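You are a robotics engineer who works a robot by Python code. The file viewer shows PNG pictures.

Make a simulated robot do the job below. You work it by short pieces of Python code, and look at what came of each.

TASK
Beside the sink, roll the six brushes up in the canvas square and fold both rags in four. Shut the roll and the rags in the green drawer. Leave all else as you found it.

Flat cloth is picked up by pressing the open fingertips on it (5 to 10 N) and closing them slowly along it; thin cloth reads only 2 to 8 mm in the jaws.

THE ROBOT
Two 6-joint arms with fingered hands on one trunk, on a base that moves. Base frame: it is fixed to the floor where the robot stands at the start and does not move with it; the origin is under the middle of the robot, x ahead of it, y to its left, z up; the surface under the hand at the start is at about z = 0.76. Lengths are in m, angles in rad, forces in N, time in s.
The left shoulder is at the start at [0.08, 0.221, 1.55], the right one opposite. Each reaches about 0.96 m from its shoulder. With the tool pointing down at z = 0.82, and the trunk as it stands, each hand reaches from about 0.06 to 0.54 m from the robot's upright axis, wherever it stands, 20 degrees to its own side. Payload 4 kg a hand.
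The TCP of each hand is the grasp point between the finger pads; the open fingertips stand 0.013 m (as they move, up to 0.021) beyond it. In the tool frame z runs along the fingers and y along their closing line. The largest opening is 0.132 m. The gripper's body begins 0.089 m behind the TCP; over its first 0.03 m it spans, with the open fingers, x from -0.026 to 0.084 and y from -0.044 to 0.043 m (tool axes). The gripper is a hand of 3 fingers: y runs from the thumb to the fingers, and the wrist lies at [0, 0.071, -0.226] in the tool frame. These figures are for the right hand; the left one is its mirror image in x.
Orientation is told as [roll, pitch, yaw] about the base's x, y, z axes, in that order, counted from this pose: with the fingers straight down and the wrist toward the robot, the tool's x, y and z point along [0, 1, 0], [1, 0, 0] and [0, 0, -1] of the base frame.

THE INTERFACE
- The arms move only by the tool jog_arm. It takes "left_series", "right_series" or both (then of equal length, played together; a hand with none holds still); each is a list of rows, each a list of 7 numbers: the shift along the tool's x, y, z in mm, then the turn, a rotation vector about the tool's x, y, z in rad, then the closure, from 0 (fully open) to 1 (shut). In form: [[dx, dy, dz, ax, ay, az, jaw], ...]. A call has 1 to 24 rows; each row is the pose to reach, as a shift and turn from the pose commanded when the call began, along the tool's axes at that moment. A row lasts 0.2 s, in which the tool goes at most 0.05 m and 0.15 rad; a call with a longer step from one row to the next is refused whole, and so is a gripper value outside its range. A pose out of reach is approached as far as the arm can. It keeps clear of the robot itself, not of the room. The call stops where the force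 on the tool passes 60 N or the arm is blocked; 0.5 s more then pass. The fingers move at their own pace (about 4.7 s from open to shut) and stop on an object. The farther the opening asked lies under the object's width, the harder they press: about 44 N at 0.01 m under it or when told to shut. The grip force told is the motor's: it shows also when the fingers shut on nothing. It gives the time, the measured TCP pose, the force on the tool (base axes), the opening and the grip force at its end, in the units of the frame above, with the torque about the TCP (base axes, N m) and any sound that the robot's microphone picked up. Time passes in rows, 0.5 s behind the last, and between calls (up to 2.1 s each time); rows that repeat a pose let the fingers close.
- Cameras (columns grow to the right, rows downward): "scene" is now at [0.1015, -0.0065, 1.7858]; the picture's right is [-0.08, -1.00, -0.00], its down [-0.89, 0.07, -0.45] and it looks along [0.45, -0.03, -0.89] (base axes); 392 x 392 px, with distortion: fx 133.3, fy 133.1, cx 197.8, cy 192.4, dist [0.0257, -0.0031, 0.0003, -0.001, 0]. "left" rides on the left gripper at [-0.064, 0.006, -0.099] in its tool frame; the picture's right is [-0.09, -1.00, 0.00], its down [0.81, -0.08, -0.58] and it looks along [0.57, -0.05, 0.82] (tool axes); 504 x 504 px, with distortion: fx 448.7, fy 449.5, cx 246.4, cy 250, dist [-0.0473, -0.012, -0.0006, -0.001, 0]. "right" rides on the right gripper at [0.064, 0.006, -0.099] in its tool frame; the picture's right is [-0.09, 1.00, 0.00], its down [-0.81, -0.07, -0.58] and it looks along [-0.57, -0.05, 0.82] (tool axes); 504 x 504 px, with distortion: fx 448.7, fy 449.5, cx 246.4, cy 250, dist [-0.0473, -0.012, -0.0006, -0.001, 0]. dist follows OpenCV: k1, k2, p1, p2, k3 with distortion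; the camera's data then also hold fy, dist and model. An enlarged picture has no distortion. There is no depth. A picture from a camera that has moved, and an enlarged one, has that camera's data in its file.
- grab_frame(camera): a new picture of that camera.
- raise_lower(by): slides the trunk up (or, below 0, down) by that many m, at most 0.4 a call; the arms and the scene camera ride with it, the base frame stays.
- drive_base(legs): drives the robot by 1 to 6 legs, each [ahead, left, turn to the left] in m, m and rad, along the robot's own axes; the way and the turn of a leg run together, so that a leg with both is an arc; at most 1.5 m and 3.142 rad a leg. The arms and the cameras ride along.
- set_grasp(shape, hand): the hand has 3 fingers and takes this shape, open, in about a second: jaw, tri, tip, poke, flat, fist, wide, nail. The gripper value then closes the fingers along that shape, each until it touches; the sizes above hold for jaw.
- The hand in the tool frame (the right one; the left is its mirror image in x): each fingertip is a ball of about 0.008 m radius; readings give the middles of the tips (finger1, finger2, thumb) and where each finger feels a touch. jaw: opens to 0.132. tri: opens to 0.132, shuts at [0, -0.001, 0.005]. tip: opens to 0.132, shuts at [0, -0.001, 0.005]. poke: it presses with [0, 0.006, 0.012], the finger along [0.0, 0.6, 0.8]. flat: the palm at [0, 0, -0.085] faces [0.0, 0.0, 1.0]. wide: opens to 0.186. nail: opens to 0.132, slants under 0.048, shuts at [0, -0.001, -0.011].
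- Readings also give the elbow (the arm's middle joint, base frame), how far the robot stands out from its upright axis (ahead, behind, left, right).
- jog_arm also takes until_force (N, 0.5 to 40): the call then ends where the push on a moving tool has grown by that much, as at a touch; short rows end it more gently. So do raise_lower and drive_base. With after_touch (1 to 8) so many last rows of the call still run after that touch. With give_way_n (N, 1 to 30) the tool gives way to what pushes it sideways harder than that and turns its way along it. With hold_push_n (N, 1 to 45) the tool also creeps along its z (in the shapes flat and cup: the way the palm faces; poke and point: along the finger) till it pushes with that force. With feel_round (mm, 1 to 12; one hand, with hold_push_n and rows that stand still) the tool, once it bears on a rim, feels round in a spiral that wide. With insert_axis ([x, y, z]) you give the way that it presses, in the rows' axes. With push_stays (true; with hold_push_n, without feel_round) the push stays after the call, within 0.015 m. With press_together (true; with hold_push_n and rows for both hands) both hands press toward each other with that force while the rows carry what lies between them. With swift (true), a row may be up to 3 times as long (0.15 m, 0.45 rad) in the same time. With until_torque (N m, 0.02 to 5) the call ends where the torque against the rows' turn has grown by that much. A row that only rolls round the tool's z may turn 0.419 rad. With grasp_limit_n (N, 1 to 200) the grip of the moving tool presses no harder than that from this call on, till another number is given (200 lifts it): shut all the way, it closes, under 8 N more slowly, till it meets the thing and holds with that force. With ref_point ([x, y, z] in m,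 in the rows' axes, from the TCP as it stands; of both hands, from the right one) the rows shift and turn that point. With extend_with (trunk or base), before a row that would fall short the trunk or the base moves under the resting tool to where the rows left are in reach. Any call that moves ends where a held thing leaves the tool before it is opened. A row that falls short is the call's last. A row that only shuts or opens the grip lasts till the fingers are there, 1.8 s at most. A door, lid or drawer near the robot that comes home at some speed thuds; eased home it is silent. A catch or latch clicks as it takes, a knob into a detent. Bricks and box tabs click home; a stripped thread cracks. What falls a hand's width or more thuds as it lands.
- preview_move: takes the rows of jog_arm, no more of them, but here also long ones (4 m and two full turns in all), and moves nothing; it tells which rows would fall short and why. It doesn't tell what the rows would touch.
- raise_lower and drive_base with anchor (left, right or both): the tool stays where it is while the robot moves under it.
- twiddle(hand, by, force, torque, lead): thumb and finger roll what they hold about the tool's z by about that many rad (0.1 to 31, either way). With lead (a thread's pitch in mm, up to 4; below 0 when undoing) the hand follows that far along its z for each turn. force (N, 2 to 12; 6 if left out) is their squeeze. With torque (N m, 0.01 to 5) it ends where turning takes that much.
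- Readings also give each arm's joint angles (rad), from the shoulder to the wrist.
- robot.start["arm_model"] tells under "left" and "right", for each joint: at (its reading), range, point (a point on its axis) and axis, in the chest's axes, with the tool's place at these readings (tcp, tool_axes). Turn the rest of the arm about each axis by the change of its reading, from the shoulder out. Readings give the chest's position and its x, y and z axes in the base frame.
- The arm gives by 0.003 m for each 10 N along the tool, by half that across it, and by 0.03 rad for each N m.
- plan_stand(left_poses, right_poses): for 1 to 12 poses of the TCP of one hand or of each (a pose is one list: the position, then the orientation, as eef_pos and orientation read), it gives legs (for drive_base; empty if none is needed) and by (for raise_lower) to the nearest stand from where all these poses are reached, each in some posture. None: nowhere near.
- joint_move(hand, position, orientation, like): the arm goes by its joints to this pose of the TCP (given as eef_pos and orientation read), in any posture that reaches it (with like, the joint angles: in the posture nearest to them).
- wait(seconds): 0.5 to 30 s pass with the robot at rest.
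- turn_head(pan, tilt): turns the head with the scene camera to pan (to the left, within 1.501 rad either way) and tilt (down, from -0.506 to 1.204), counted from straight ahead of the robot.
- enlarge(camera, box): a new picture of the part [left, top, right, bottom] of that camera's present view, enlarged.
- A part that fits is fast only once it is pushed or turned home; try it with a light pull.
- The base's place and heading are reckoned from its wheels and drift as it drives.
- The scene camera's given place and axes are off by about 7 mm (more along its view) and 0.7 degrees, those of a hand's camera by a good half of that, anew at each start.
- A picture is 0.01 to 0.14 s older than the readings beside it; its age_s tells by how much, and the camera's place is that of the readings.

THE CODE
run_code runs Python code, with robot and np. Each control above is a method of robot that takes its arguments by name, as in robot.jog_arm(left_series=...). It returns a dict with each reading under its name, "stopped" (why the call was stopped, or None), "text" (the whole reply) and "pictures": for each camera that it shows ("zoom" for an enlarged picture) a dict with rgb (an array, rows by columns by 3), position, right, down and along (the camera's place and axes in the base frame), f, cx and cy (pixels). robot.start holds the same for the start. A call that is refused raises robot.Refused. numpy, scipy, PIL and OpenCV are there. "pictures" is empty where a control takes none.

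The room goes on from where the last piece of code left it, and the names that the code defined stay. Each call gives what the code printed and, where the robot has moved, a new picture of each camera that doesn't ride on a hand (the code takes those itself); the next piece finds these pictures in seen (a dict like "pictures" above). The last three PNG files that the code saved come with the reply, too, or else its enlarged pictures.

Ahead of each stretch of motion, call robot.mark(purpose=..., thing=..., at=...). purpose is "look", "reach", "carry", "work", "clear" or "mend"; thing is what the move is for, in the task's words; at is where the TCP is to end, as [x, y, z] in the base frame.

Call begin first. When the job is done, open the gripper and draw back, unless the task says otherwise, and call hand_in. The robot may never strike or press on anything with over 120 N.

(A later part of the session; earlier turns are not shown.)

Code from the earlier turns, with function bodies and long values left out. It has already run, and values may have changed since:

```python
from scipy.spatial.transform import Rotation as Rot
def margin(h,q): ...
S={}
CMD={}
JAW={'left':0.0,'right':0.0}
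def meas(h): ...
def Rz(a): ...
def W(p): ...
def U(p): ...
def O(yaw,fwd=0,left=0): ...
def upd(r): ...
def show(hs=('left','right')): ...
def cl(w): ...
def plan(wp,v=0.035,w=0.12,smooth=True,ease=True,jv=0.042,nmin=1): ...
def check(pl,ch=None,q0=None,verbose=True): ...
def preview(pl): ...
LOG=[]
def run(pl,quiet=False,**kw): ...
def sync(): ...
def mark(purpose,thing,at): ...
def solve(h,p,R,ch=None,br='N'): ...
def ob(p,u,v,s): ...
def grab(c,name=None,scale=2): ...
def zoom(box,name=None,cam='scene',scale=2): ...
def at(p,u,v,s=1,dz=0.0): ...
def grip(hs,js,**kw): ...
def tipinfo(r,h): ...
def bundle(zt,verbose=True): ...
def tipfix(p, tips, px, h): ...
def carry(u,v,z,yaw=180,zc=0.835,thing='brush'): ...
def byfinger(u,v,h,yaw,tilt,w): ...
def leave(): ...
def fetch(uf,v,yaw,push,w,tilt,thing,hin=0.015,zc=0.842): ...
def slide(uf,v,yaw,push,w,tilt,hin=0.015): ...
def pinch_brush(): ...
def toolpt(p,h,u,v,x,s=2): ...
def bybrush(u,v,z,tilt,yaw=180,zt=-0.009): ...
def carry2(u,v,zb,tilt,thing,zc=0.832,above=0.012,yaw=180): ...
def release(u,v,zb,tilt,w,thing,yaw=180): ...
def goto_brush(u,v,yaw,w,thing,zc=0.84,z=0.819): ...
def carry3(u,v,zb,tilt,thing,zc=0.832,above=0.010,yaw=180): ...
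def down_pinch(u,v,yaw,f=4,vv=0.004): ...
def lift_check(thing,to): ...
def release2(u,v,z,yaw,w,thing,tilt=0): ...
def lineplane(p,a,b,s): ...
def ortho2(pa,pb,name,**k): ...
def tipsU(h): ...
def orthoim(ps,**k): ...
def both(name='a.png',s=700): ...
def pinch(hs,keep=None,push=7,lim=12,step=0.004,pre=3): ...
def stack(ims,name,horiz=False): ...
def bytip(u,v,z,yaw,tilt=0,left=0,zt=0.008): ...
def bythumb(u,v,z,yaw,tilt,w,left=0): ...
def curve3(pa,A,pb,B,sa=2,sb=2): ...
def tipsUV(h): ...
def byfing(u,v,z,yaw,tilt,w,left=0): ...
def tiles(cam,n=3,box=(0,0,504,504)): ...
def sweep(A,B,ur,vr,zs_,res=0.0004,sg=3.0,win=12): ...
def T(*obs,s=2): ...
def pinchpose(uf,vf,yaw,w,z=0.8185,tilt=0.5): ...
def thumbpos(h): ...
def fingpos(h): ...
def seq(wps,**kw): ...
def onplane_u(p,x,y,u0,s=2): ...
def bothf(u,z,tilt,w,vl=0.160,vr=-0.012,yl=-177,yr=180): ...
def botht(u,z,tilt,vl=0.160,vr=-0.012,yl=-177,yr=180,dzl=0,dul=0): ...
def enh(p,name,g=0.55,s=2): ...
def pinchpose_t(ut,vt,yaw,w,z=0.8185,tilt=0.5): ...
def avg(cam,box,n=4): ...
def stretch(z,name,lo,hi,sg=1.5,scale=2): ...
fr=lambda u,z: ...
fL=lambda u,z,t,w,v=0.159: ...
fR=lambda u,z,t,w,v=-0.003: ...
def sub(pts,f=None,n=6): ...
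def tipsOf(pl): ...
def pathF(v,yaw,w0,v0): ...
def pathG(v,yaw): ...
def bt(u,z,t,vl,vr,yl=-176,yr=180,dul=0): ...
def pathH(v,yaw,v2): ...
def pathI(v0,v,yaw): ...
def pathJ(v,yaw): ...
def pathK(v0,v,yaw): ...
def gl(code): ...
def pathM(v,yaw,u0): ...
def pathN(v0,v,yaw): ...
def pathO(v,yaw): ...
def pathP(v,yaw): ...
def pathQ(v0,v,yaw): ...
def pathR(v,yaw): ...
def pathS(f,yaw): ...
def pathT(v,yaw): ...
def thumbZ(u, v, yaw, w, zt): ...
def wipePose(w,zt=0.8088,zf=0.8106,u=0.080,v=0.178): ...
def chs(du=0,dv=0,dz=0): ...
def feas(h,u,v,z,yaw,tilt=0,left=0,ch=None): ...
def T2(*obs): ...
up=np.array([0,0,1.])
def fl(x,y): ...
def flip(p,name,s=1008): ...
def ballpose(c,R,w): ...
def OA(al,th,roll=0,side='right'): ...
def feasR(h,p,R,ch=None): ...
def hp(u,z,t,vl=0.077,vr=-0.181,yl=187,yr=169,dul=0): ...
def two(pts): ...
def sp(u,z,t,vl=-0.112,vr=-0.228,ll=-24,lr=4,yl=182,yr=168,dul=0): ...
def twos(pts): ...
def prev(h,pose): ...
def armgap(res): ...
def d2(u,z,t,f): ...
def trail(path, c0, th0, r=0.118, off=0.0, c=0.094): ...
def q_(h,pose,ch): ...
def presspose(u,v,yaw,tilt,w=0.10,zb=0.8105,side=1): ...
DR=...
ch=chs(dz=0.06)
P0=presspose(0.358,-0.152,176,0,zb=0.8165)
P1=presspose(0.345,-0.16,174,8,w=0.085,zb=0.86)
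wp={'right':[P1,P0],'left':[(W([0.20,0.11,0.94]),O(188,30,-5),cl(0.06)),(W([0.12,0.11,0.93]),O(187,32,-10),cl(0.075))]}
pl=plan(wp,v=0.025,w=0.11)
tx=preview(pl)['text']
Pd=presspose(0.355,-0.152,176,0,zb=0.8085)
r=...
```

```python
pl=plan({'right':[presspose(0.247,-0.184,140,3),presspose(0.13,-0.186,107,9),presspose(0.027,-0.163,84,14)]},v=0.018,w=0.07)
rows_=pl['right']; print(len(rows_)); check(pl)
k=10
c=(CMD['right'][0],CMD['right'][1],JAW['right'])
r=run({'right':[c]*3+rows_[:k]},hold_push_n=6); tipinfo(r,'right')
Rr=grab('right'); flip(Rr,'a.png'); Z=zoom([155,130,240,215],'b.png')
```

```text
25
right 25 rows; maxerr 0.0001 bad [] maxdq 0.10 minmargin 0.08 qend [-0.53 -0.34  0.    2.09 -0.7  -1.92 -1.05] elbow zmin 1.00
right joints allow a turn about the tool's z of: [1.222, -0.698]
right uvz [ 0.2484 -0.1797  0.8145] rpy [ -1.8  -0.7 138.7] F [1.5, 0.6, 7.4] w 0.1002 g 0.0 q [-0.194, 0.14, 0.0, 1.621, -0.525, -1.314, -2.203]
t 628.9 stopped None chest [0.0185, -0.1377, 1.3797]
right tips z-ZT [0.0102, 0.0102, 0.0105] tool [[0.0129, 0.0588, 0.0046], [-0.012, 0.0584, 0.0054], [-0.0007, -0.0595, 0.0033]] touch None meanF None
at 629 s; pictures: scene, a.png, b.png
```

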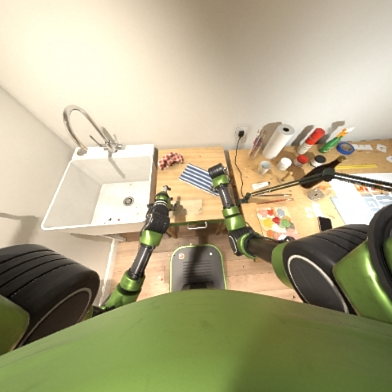

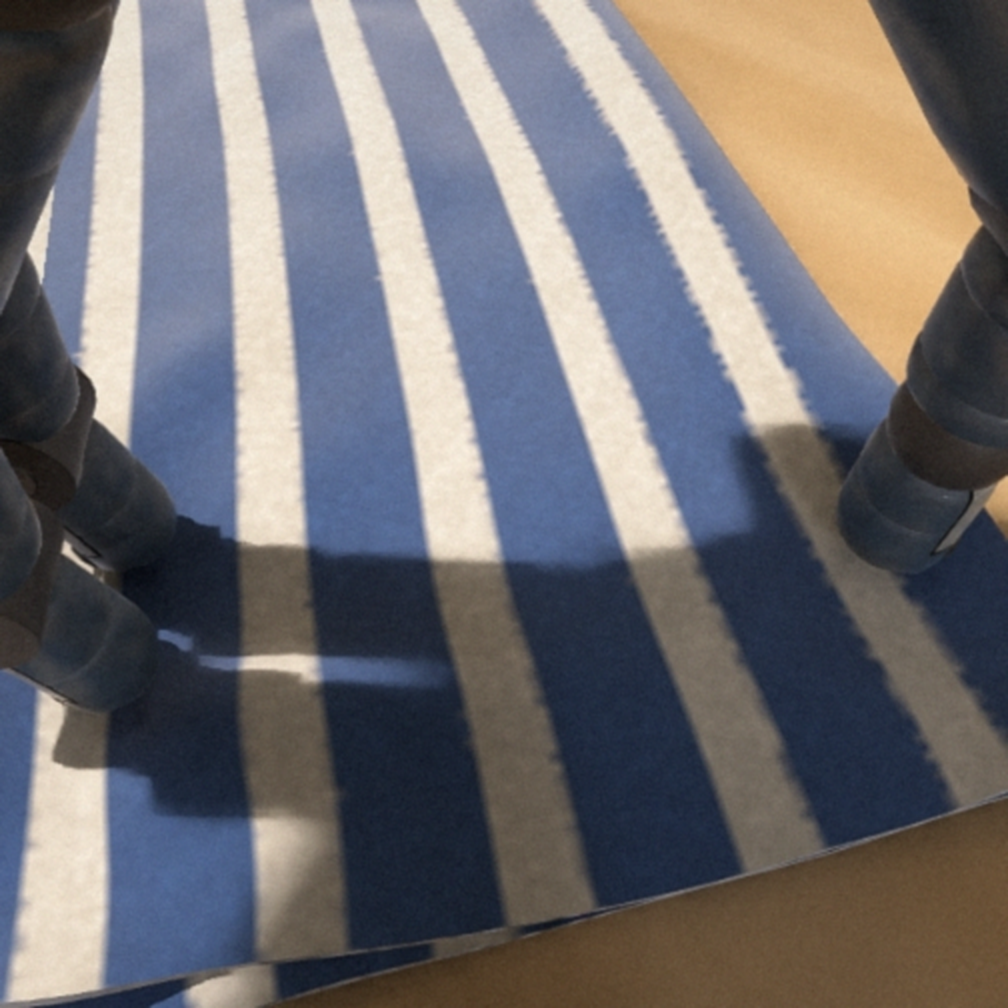

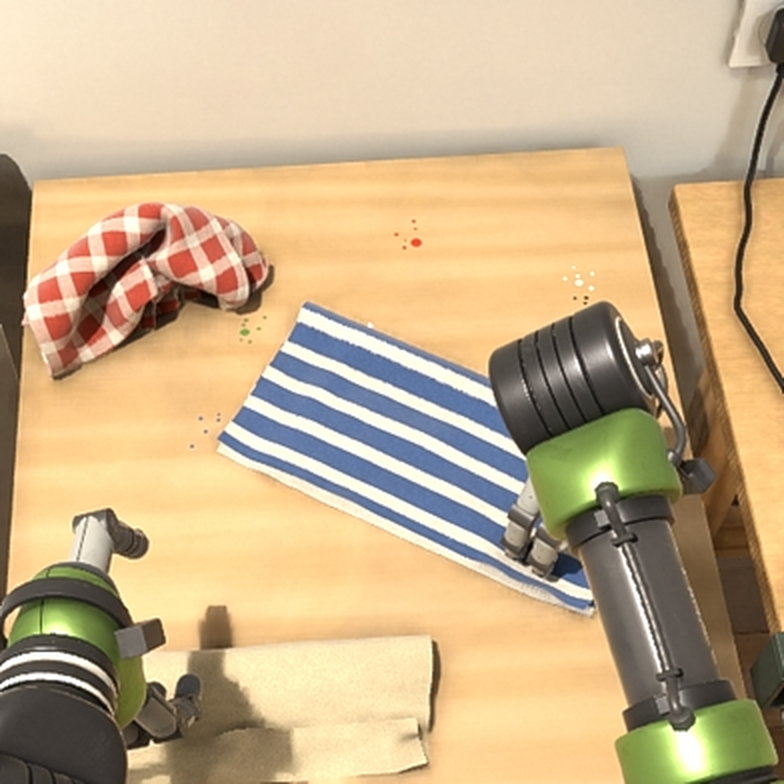

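```python
r=run({'right':rows_[k:]},hold_push_n=6); tipinfo(r,'right')
Rr=grab('right'); flip(Rr,'a.png'); Z=zoom([160,145,245,230],'b.png'); L=grab('left'); flip(L,'c.png')
```

```text
right joints allow a turn about the tool's z of: [0.175, -1.745]
right uvz [ 0.0335 -0.1622  0.8157] rpy [-14.7  -1.7  84.1] F [5.5, -0.6, 23.2] w 0.1024 g 11.3 q [-0.543, -0.347, 0.0, 2.091, -0.712, -1.92, -1.025]
t 632.5 stopped None chest [0.0173, -0.1377, 1.3798]
right tips z-ZT [0.0094, 0.0146, 0.0105] tool [[0.0118, 0.059, 0.0052], [-0.012, 0.0579, 0.0061], [-0.0001, -0.059, 0.0036]] touch None meanF None
at 633 s; pictures: scene, a.png, b.png, c.png
```

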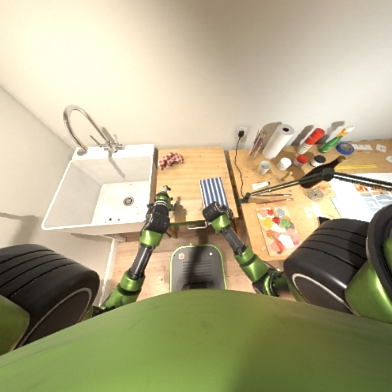

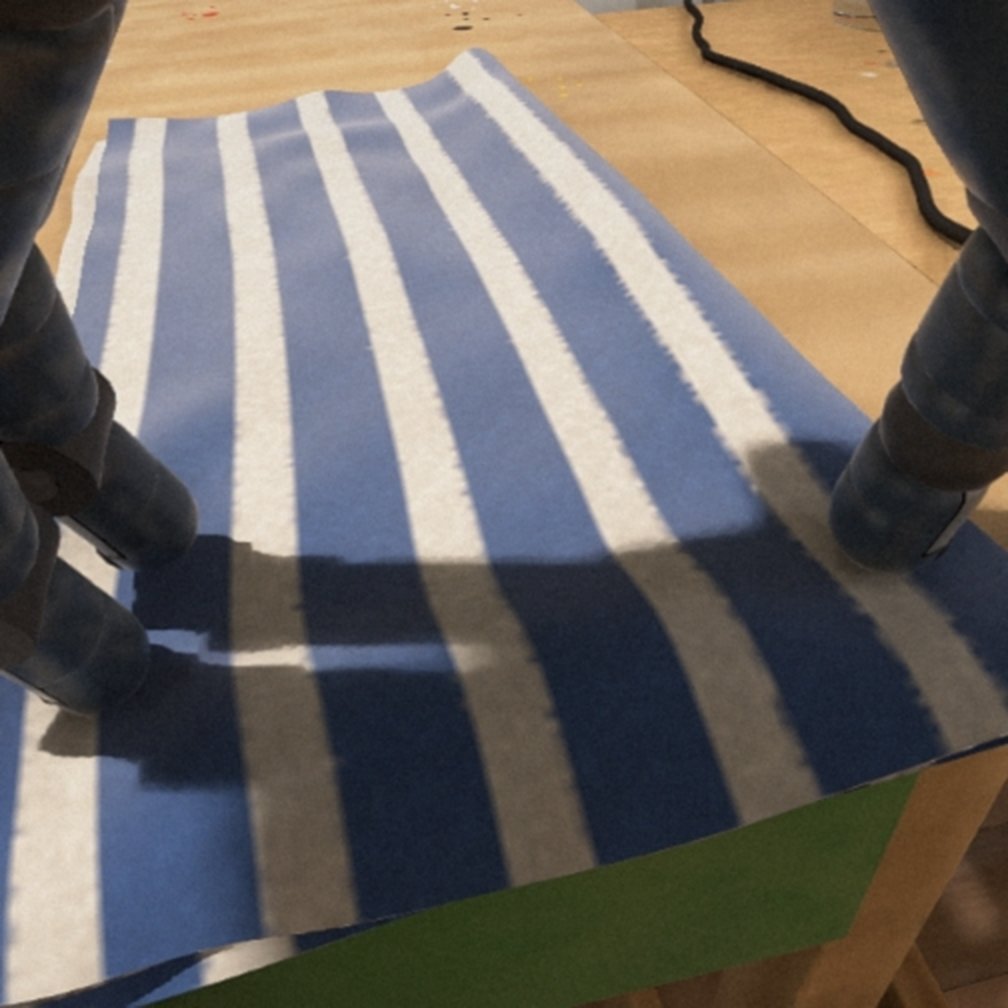

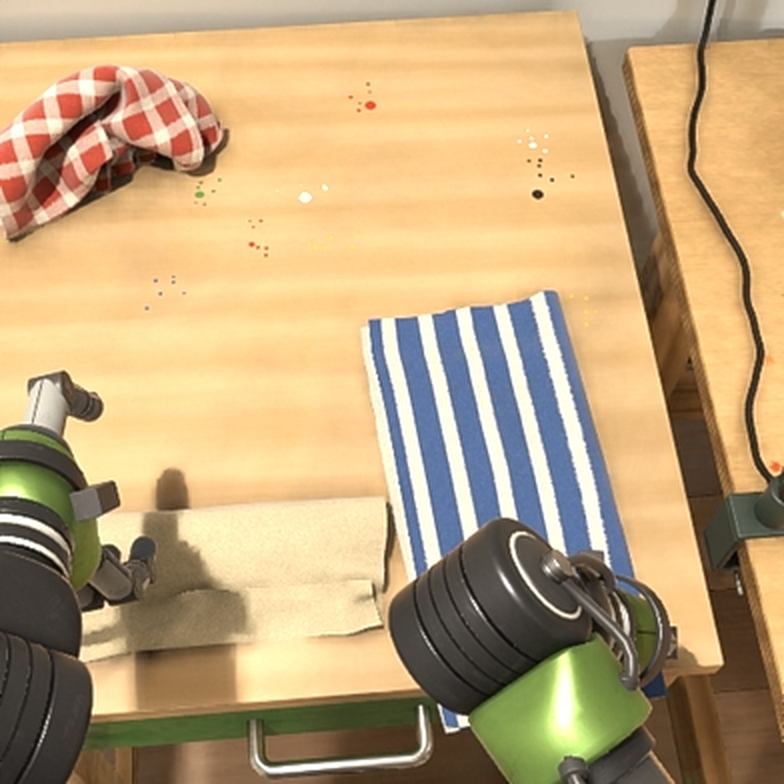

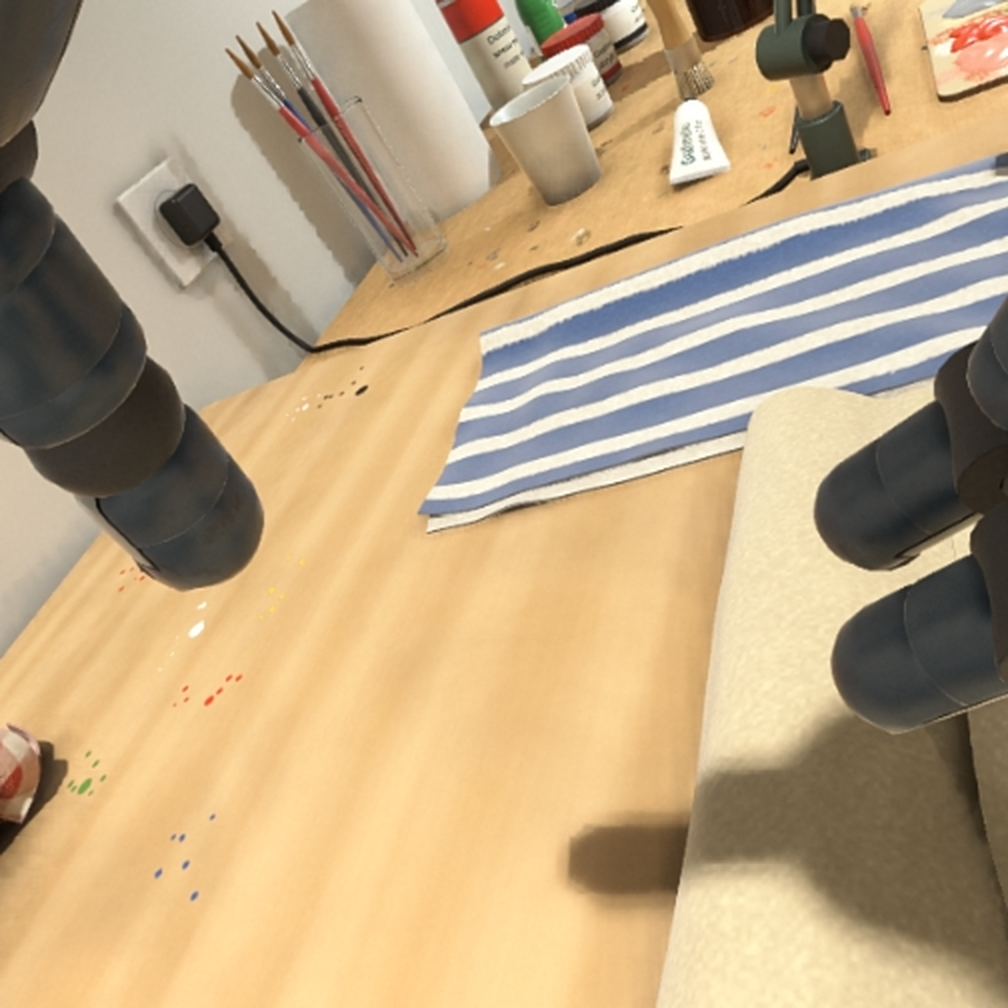

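```python
for nm,p,dz in [('endL',(445,731),-0.004),('endR',(665,695),-0.002),('farL',(361,328),0.001),('farR',(556,291),0.005),('edge',(435,697),-0.001),('edgeR',(722,667),-0.001),('edgeL',(150,717),-0.001)]:
    print(nm,np.round(at(Z,*p,2,dz),4))
for p in [(0,1008),(320,935),(620,862),(1000,742)]: print([np.round(at(Rr,*fl(*p),2,dz),4) for dz in (0.001,-0.005)])
Z2=zoom([200,212,240,232],'b.png',scale=3)
```

```text
endL [-0.017  -0.0861  0.796 ]
endR [-0.0053 -0.235   0.798 ]
farL [ 0.2946 -0.0571  0.801 ]
farR [ 0.314  -0.2109  0.805 ]
edge [ 0.0053 -0.0818  0.799 ]
edgeR [ 0.0103 -0.2768  0.799 ]
edgeL [0.0069 0.1072 0.799 ]
[array([-0.0139, -0.0946,  0.801 ]), array([-0.0111, -0.0915,  0.795 ])]
[array([-0.0127, -0.1303,  0.801 ]), array([-0.0098, -0.1293,  0.795 ])]
[array([-0.0117, -0.1658,  0.801 ]), array([-0.0087, -0.1669,  0.795 ])]
[array([-0.0075, -0.2186,  0.801 ]), array([-0.0043, -0.2228,  0.795 ])]
at 633 s; pictures: b.png
```

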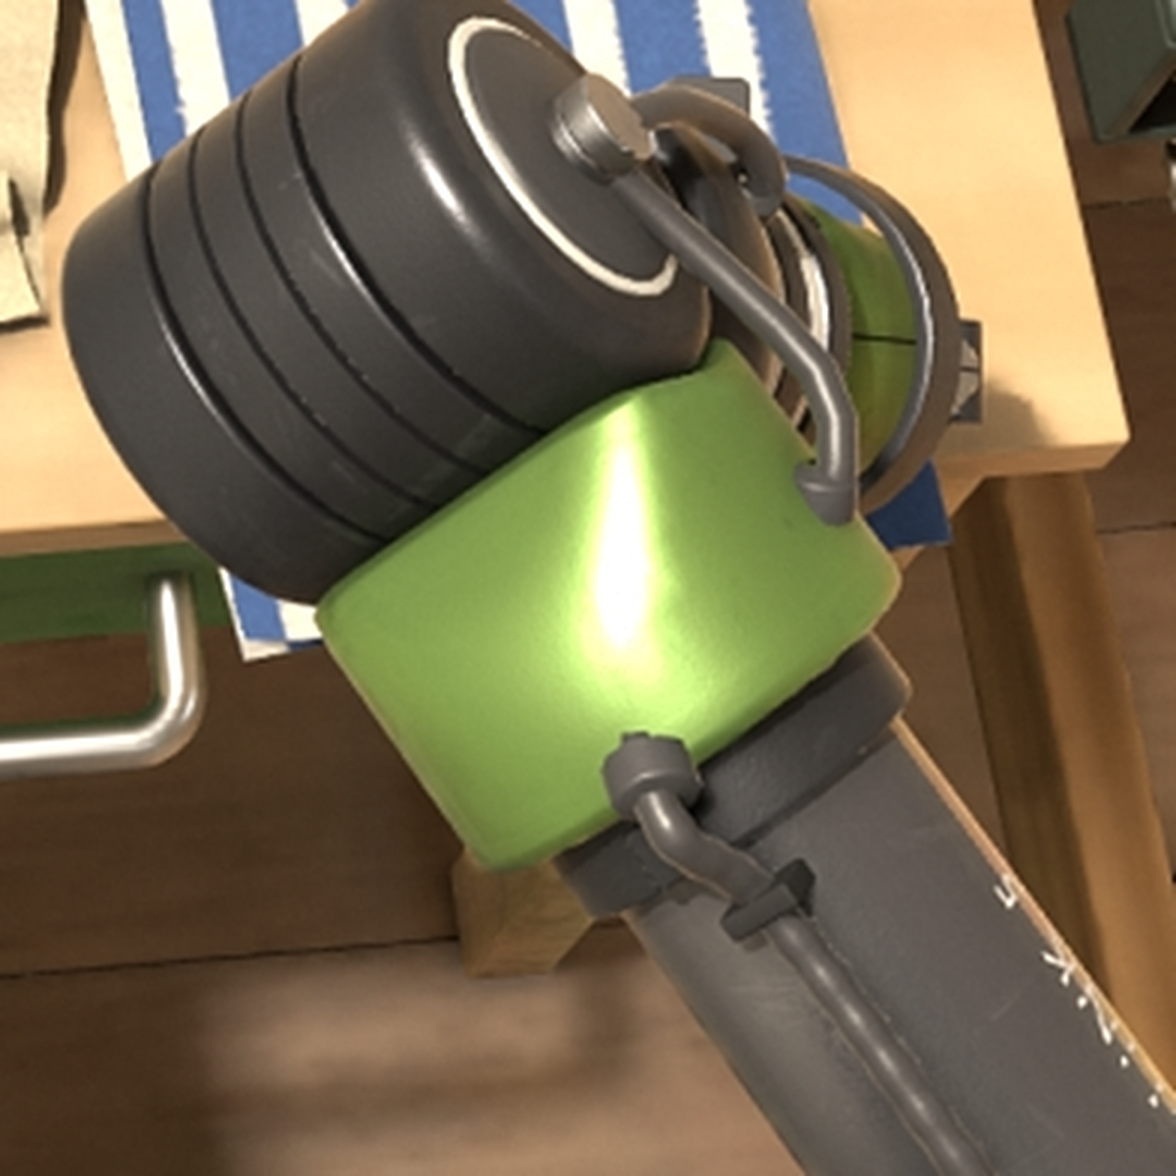

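```python
mp,mR=meas('right')
R1=Rz(np.radians(-2.5))@mR
pA=mp+np.array([0,0,-0.001]); pB=W(U(mp)+[-0.0075,0,-0.001])
slide={'right':[(pA,mR,JAW['right']),((pA+pB)/2,Rz(np.radians(-1.25))@mR,JAW['right']),(pB,R1,JAW['right']),(pB,R1,JAW['right'])]}
check(slide)
def eh(h,u,z,w,t=40,v=None):
    if h=='left': return byfing(u,-0.109 if v is None else v,z,181,t,w,-16)
    return byfing(u,-0.218 if v is None else v,z,168,t,w,-1)
old=CMD['right']; CMD['right']=(pB,R1)
wp={'right':[(W([0.02,-0.166,0.845]),O(90,18),cl(0.10)),(W([-0.012,-0.195,0.865]),O(130,30),cl(0.085)),eh('right',-0.05,0.80,0.07),eh('right',-0.042,0.772,0.07)],
    'left':[(W([0.10,0.09,0.925]),O(186,33,-11),cl(0.074)),(W([0.04,0.0,0.90]),O(184,36,-14),cl(0.072)),eh('left',-0.05,0.805,0.07,v=-0.098),eh('left',-0.042,0.772,0.07)]}
pl=plan(wp,v=0.028,w=0.12); CMD['right']=old
res=check(pl,q0={'right':check(slide,verbose=False)['right'][-1][0],'left':S['left_joint angles']}); print(armgap(res))
print([np.round(o[0][4:],2).tolist() for o in res['right']][-8:])
for h in wp: print(h,np.round(U(wp[h][-1][0]),3),[np.round(U(wp[h][-1][0]+wp[h][-1][1]@np.array(t)),4) for t in ([0.012,0.043,0.005],[-0.012,0.043,0.005],[0,-0.044,0.004])])
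```

```text
right 4 rows; maxerr 0.0001 bad [] maxdq 0.02 minmargin 0.06 qend [-0.55 -0.35  0.    2.09 -0.7  -1.95 -0.98] elbow zmin 1.01
right 16 rows; maxerr 0.0002 bad [] maxdq 0.19 minmargin 0.07 qend [-0.46 -0.88  0.    2.01 -1.89 -0.62 -0.94] elbow zmin 1.02
left 16 rows; maxerr 0.0000 bad [] maxdq 0.13 minmargin 0.24 qend [-1.48 -0.25  0.    1.69 -1.44 -1.34 -1.19] elbow zmin 1.01
min wrist dist 0.155
0.136
[[-1.15, -1.38, -1.18], [-1.22, -1.3, -1.18], [-1.3, -1.22, -1.17], [-1.39, -1.12, -1.16], [-1.51, -0.98, -1.13], [-1.69, -0.79, -1.08], [-1.83, -0.66, -0.99], [-1.89, -0.62, -0.94]]
right [-0.013 -0.227  0.803] [array([-0.044 , -0.2298,  0.7706]), array([-0.04  , -0.2062,  0.7734]), array([ 0.0224, -0.2356,  0.8278])]
left [-0.012 -0.103  0.803] [array([-0.043 , -0.1205,  0.7752]), array([-0.041 , -0.0975,  0.7688]), array([ 0.0243, -0.0992,  0.8275])]
at 633 s; pictures: none, as the robot has not moved
```

```python
r=run(slide); tipinfo(r,'right')
def eh(h,u,z,w,t=40,v=None):
    if h=='left': return byfing(u,-0.109 if v is None else v,z,181,t,w,-19)
    return byfing(u,-0.218 if v is None else v,z,168,t,w,-1)
wp={'right':[(W([0.02,-0.166,0.845]),O(90,18),cl(0.10)),(W([-0.012,-0.195,0.865]),O(130,30),cl(0.085)),eh('right',-0.052,0.80,0.07),eh('right',-0.044,0.772,0.07)],
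    'left':[(W([0.10,0.09,0.925]),O(186,33,-11),cl(0.074)),(W([0.04,0.0,0.90]),O(184,36,-15),cl(0.072)),eh('left',-0.052,0.805,0.07,v=-0.098),eh('left',-0.044,0.772,0.07)]}
pl=plan(wp,v=0.028,w=0.12); res=check(pl); print(armgap(res)); tx=preview(pl)['text']; print(tx[:300])
Rr=grab('right'); flip(Rr,'a.png')
```

```text
right joints allow a turn about the tool's z of: [0.0, -1.92]
right uvz [ 0.0228 -0.1625  0.8155] rpy [-15.   -1.6  81.4] F [3.3, 1.6, 10.3] w 0.0835 g 1.0 q [-0.571, -0.363, 0.0, 2.103, -0.705, -1.96, -0.96]
t 634.4 stopped None chest [0.0179, -0.1378, 1.3797]
right tips z-ZT [0.0106, 0.0147, 0.0108] tool [[0.0125, 0.0544, 0.0033], [-0.0127, 0.0489, 0.0057], [-0.0007, -0.0509, 0.0036]] touch [None, None, [0.005, -0.0568, 0.0128]] meanF None
right 16 rows; maxerr 0.0001 bad [] maxdq 0.17 minmargin 0.07 qend [-0.49 -0.88  0.    2.01 -1.87 -0.66 -0.95] elbow zmin 1.02
left 16 rows; maxerr 0.0000 bad [] maxdq 0.13 minmargin 0.24 qend [-1.48 -0.28  0.    1.7  -1.45 -1.32 -1.13] elbow zmin 1.01
min wrist dist 0.166
0.141
every row is in reach
left fingertips at the last pose, as now bent (base frame): [[0.294, -0.202, 0.769], [0.295, -0.224, 0.776], [0.362, -0.192, 0.83]]
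right fingertips at the last pose, as now bent (base frame): [[0.297, -0.333, 0.761], [0.303, -0.309, 0.766], [0.378, -0.332, 0.829]]
every row is in reach
left fingertips at the last pose, as now bent (base frame): [[0.294, -0.202, 0.769], [0.295, -0.224, 0.776], [0.362, -0.192, 0.83]]
right fingertips at the last pose, as now bent (base frame): [[0.297, -0.333, 0.761], [0.303, -0.309, 0.766], [0.378, -0.332, 0.829]]
at 634 s; pictures: scene, a.png
```

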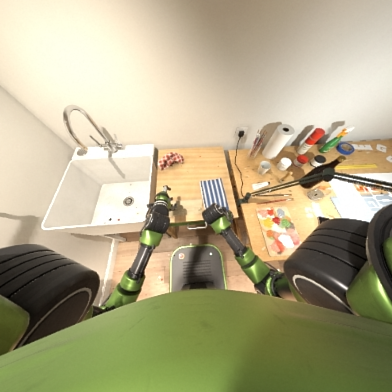

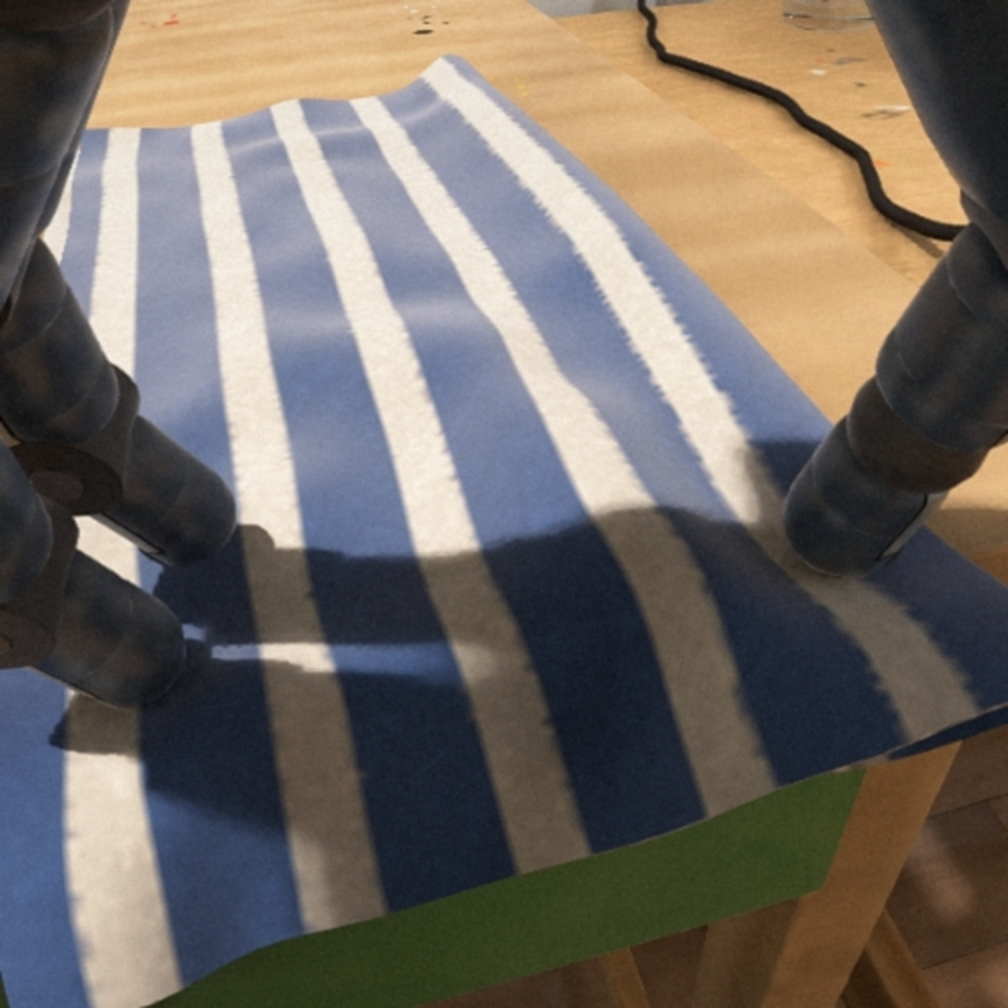

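```python
mark('reach','two corners of the blue rag\'s short end',eh('right',-0.002,0.81,0.0)[0])
r=run(pl)
L,Rr=grab('left'),grab('right'); flip(L,'a.png'); flip(Rr,'c.png'); Z=zoom([180,195,240,255],'b.png')
```

```text
left joints allow a turn about the tool's z of: [1.222, -4.538] | right joints allow a turn about the tool's z of: [3.142, 0.0]
right uvz [-0.0185 -0.2277  0.7994] rpy [ -8.4  39.5 165.2] F [-1.9, 2.6, 0.3] w 0.0704 g 0.1 q [-0.686, -0.89, 0.0, 1.995, -1.766, -0.829, -0.983]
left uvz [-0.0148 -0.1012  0.8041] rpy [  23.3   38.3 -170.6] F [0.7, 0.8, 0.0] w 0.0701 g 0.0 q [-1.489, -0.288, 0.0, 1.716, -1.445, -1.328, -1.14]
t 639.0 stopped None chest [0.0175, -0.139, 1.3797]
at 639 s; pictures: scene, a.png, c.png, b.png
```

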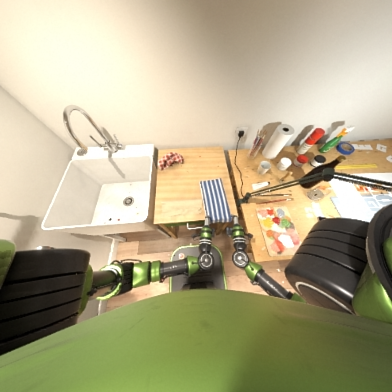

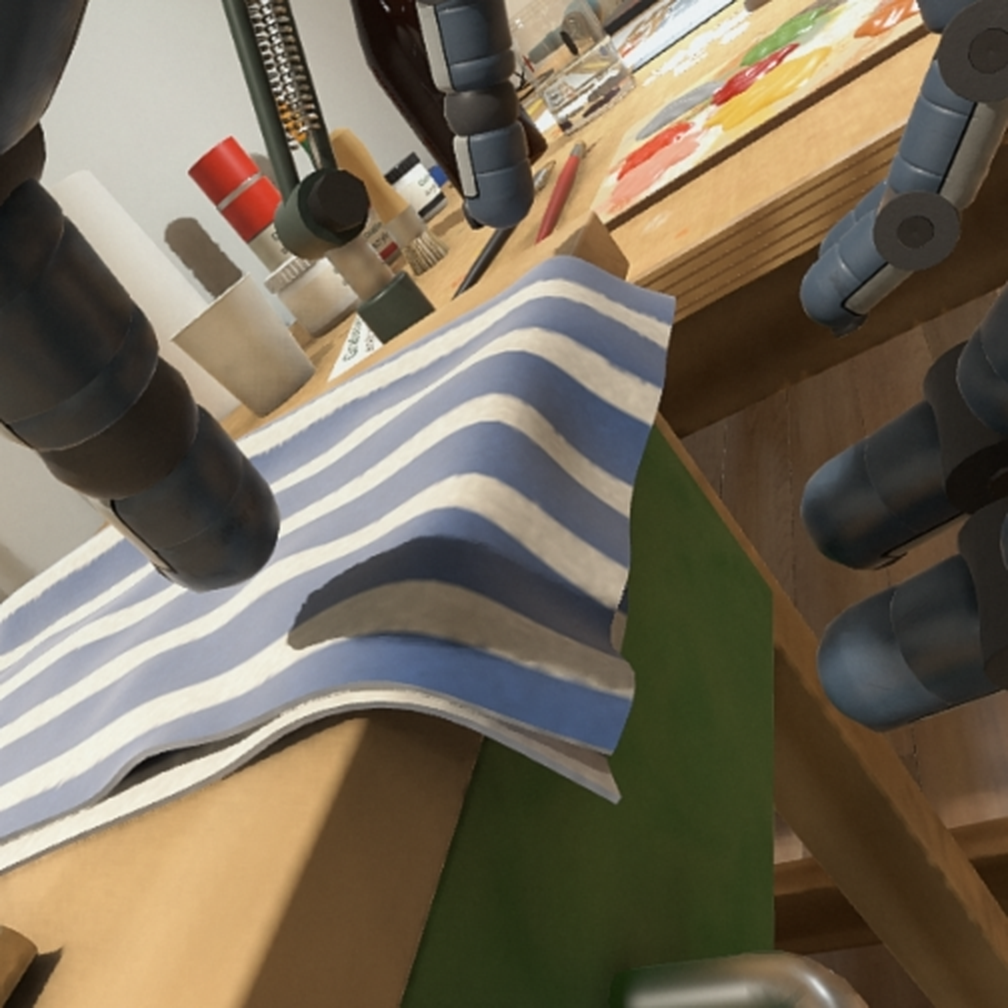

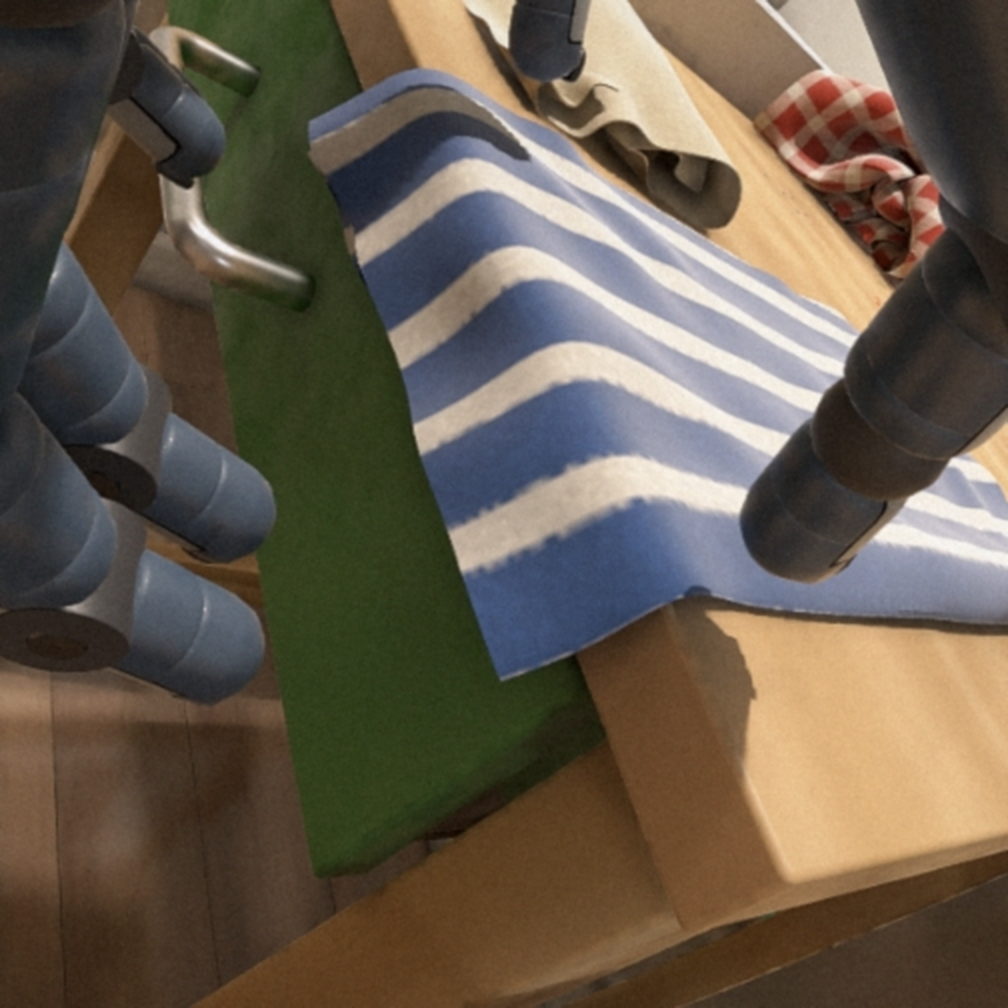

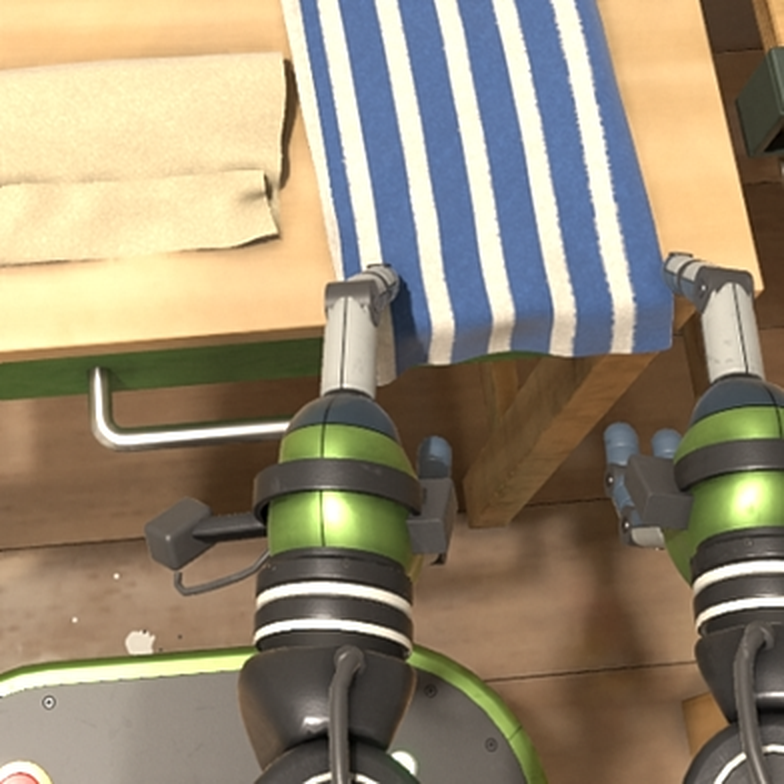

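```python
print('spine',T2((L,*fl(675,297),2),(Rr,*fl(501,680),2),(Z,672,346,2)))
print('top corner',T2((L,*fl(612,753),2),(Rr,*fl(308,122),2)))
print('stripe1 L',T2((L,*fl(632,700),2),(Rr,*fl(310,145),2)))
print('stripe5 R',T2((L,*fl(668,322),2),(Rr,*fl(465,573),2),(Z,635,352,2)))
print('stripe2',T2((L,*fl(620,600),2),(Rr,*fl(360,262),2),(Z,453,363,2)))
print('bench corner',T2((L,*fl(593,211),2),(Rr,*fl(784,880),2),(Z,762,291,2)))
print('edge pts R',np.round(at(Rr,*fl(668,607),2,-0.001),4),np.round(at(Rr,*fl(784,880),2,-0.001),4),'L',np.round(at(L,*fl(367,716),2,-0.001),4),np.round(at(L,*fl(200,1000),2,-0.001),4))
for h in ('left','right'): print(h,[np.round(t,4) for t in tipsU(h)], np.round(U(CMD[h][0]),4))
print(LOG[-1])
```

```text
spine (array([-0.0061, -0.2373,  0.7774]), [[-0.3, -1.5], [0.2, 3.1], [1.3, -0.1]])
top corner (array([-0.0132, -0.0867,  0.7788]), [[-1.6, -0.5], [-0.8, 0.1]])
stripe1 L (array([-0.014 , -0.0962,  0.7779]), [[-1.0, -0.3], [-0.5, 0.1]])
stripe5 R (array([-0.0077, -0.2182,  0.7789]), [[-1.6, -1.3], [-1.1, 2.4], [0.7, -0.3]])
stripe2 (array([-0.0037, -0.1291,  0.7722]), [[-2.6, 4.1], [-0.3, -1.6], [-1.8, -0.8]])
bench corner (array([ 0.0119, -0.2787,  0.7997]), [[-1.8, -0.7], [0.3, 4.7], [1.1, -0.8]])
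edge pts R [ 0.0137 -0.2355  0.799 ] [ 0.0122 -0.2798  0.799 ] L [ 0.0131 -0.0851  0.799 ] [ 0.0203 -0.0476  0.799 ]
left [array([-0.0443, -0.0966,  0.7704]), array([-0.0459, -0.1196,  0.7777]), array([ 0.0222, -0.0964,  0.829 ])] [-0.014  -0.1021  0.8025]
right [array([-0.0495, -0.231 ,  0.7665]), array([-0.0448, -0.2078,  0.769 ]), array([ 0.0172, -0.2361,  0.8248])] [-0.015  -0.2266  0.803 ]
time: 639.0
left_eef_pos: [0.3248, -0.2013, 0.8041]
left_orientation: [0.407, 0.669, -2.854]
left_ft_force: [0.7, 0.8, 0.0]
left_wrist_torque: [-0.06, 0.08, -0.08]
left_width: 0.0701
left_gripper_force: 0.0
left_shape: jaw
left_fingertips: [[-0.0121, 0.0431, 0.0044], [0.012, 0.0428, 0.005], [-0.0003, -0.0447, 0.0038]]
left_joint angles: [-1.489, -0.288, 0.0, 1.716, -1.445, -1.328, -1.14]
left_elbow: [0.057, 0.159, 1.009]
right_eef_pos: [0.3368, -0.3272, 0.7994]
right_orientation: [-0.147, 0.689, 3.007]
right_ft_force: [-1.9, 2.6, 0.3]
right_wrist_torque: [-0.28, -0.13, -0.34]
right_width: 0.0704
right_gripper_force: 0.1
right_shape: jaw
right_fingertips: [[0.012, 0.0434, 0.0052], [-0.0117, 0.0429, 0.0058], [-0.0004, -0.0444, 0.0038]]
right_joint angles: [-0.686, -0.89, 0.0, 1.995, -1.766, -0.829, -0.983]
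right_elbow: [-0.063, -0.541, 1.114]
left joints allow a turn about the tool's z of: [1.222, -4.538]
right joints allow a turn about the tool's z of: [3.142, 0.0]
trunk travel left (down, up): [-0.632, 0.208]
robot x, y, heading: [0.0159, -0.1353, 0.116]
stands out: [0.35, 0.29, 0.35, 0.47]
chest position: [0.0175, -0.139, 1.3797]
chest axes: [[0.9929, 0.1189, 0.0], [-0.1189, 0.9929, 0.0006], [0.0001, -0.0005, 1.0]]
head pan, tilt: [-0.077, 1.096]
at 639 s; pictures: none, as the robot has not moved
```

```python
VL,VR=-0.105,-0.219
wp={'left':[eh('left',-0.032,0.758,0.08,v=VL),eh('left',0.003,0.757,0.08,v=VL)],'right':[eh('right',-0.032,0.761,0.08,v=VR),eh('right',0.002,0.760,0.08,v=VR)]}
pl=plan(wp,v=0.012,w=0.08); res=check(pl); print(armgap(res)); tx=preview(pl)['text']; print(tx[:30])
r=run(pl,until_force=8)
for h in ('left','right'): print(h,[np.round(t,4) for t in tipsU(h)], np.round(U(CMD[h][0]),4))
L,Rr=grab('left'),grab('right'); flip(L,'a.png'); flip(Rr,'c.png')
```

```text
left 6 rows; maxerr 0.0001 bad [] maxdq 0.04 minmargin 0.40 qend [-1.29 -0.26  0.    1.65 -1.49 -1.12 -1.12] elbow zmin 1.01
right 6 rows; maxerr 0.0001 bad [] maxdq 0.25 minmargin 0.28 qend [-0.15 -0.76  0.    1.96 -2.12 -0.34 -0.82] elbow zmin 1.08
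min wrist dist 0.168
0.143
every row is in reach
left fingertips at the last pose, as now bent (base frame): [[0.346, -0.19, 0.758], [0.346, -0.213, 0.765], [0.411, -0.182, 0.816]]
right fingertips at the last pose, as now bent (base frame): [[0.356, -0.33, 0.758], [0.358, -0.306, 0.76], [0.422, -0.327, 0.816]]
every row is in reach
left fin
left joints allow a turn about the tool's z of: [1.047, -4.712] | right joints allow a turn about the tool's z of: [3.316, 0.0]
left uvz [ 0.0363 -0.0966  0.7916] rpy [  23.3   38.2 -170.6] F [0.3, 1.0, 0.2] w 0.0794 g 0.1 q [-1.297, -0.267, 0.0, 1.662, -1.48, -1.134, -1.127]
right uvz [ 0.0307 -0.2291  0.7909] rpy [ -8.4  39.5 165.2] F [-1.7, 1.9, 0.9] w 0.08 g 0.0 q [-0.178, -0.773, 0.0, 1.95, -2.143, -0.374, -0.794]
t 641.7 stopped None chest [0.0177, -0.1388, 1.3797]
left [array([ 0.0031, -0.0931,  0.7544]), array([ 3.000e-04, -1.158e-01,  7.621e-01]), array([ 0.0768, -0.0924,  0.8191])] [ 0.0368 -0.0974  0.7906]
right [array([-0.0037, -0.2318,  0.7551]), array([ 4.000e-04, -2.086e-01,  7.567e-01]), array([ 0.0696, -0.2385,  0.8189])] [ 0.0347 -0.2286  0.7942]
at 642 s; pictures: scene, a.png, c.png
```

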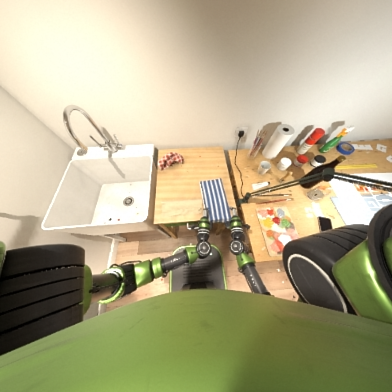

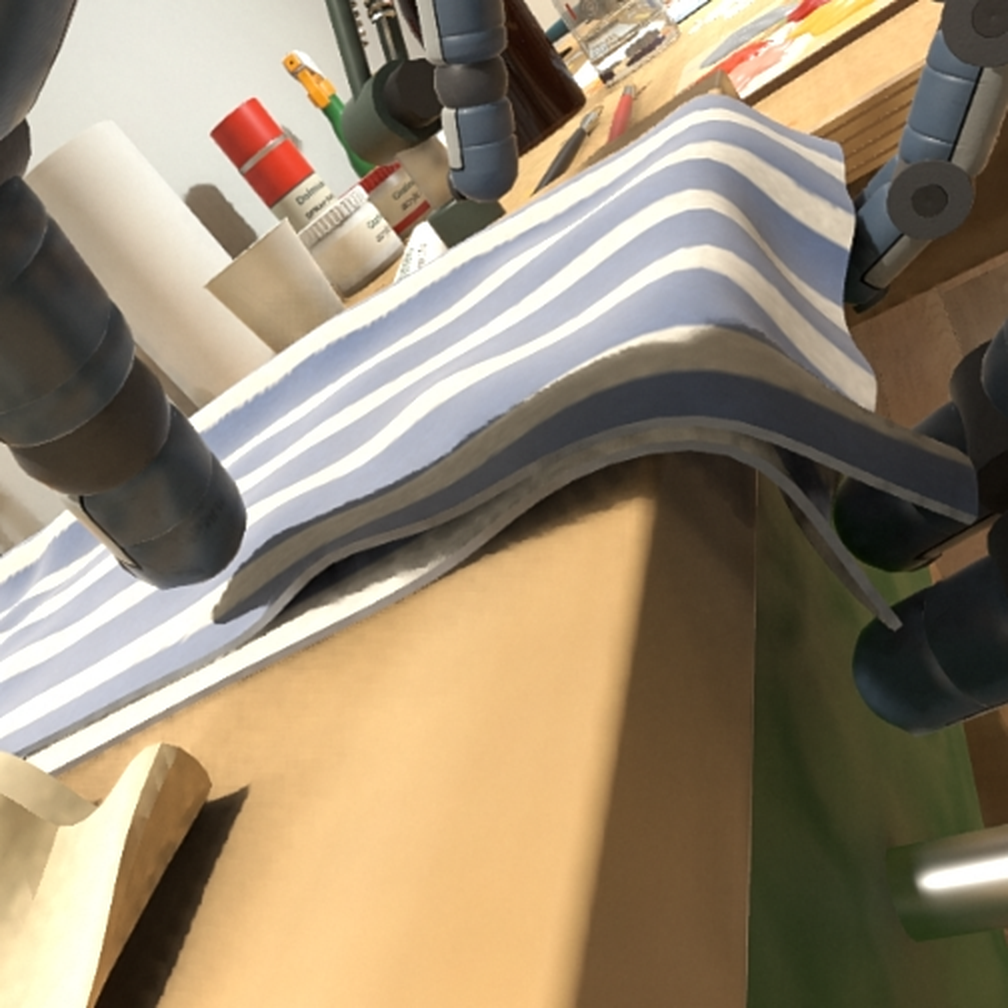

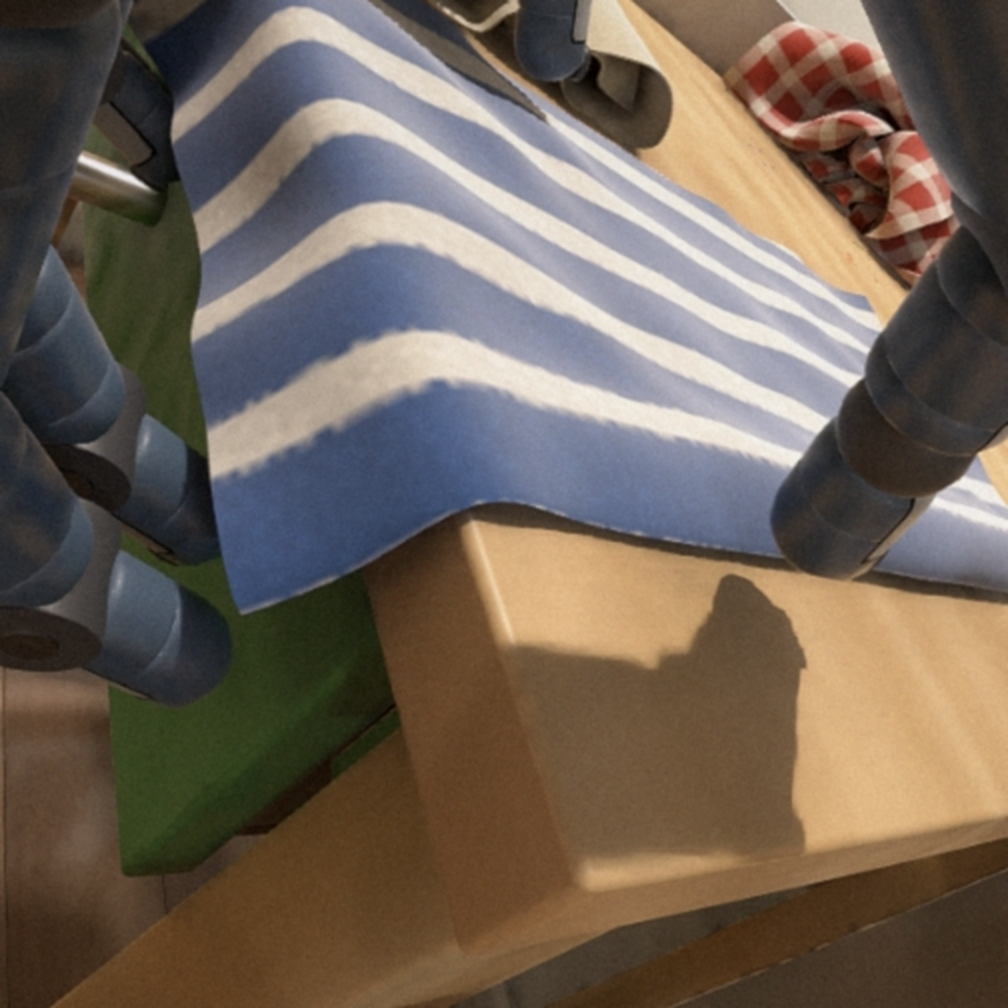

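```python
sync()
wp={'left':[eh('left',0.004,0.761,0.078,v=VL),eh('left',0.0015,0.777,0.064,v=VL),eh('left',-0.002,0.799,0.036,v=VL)],
    'right':[eh('right',0.004,0.761,0.078,v=VR+0.001),eh('right',0.001,0.777,0.064,v=VR+0.001),eh('right',-0.002,0.799,0.036,v=VR+0.001)]}
pl=plan(wp,v=0.007,w=0.08); res=check(pl); print(armgap(res))
r=run(pl,until_force=8)
for h in ('left','right'): print(h,[np.round(t,4) for t in tipsU(h)], np.round(U(CMD[h][0]),4))
L,Rr=grab('left'),grab('right'); flip(L,'a.png'); flip(Rr,'c.png')
```

```text
left 10 rows; maxerr 0.0001 bad [] maxdq 0.02 minmargin 0.50 qend [-1.37 -0.29  0.    1.75 -1.45 -1.21 -1.19] elbow zmin 1.01
right 10 rows; maxerr 0.0002 bad [] maxdq 0.05 minmargin 0.31 qend [-0.3  -0.84  0.    2.06 -1.88 -0.46 -1.02] elbow zmin 1.08
min wrist dist 0.164
0.139
left joints allow a turn about the tool's z of: [1.047, -4.712] | right joints allow a turn about the tool's z of: [3.316, 0.0]
left uvz [ 0.0144 -0.1003  0.8193] rpy [  23.4   38.7 -170.6] F [1.1, 0.6, 0.1] w 0.0355 g 0.1 q [-1.382, -0.288, 0.0, 1.758, -1.45, -1.229, -1.194]
right uvz [ 0.0147 -0.223   0.8195] rpy [ -9.   38.9 164.8] F [-1.2, 2.6, -0.2] w 0.0349 g 0.2 q [-0.316, -0.843, 0.0, 2.063, -1.868, -0.466, -1.028]
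t 644.4 stopped None chest [0.0175, -0.1389, 1.3797]
left [array([-5.000e-04, -9.350e-02,  7.958e-01]), array([-0.0023, -0.1163,  0.8036]), array([ 0.0342, -0.098 ,  0.833 ])] [ 0.0149 -0.1002  0.8188]
right [array([-0.0027, -0.2298,  0.8   ]), array([ 0.0014, -0.2068,  0.8032]), array([ 0.0324, -0.2272,  0.8321])] [ 0.0142 -0.2232  0.8193]
at 645 s; pictures: scene, a.png, c.png
```

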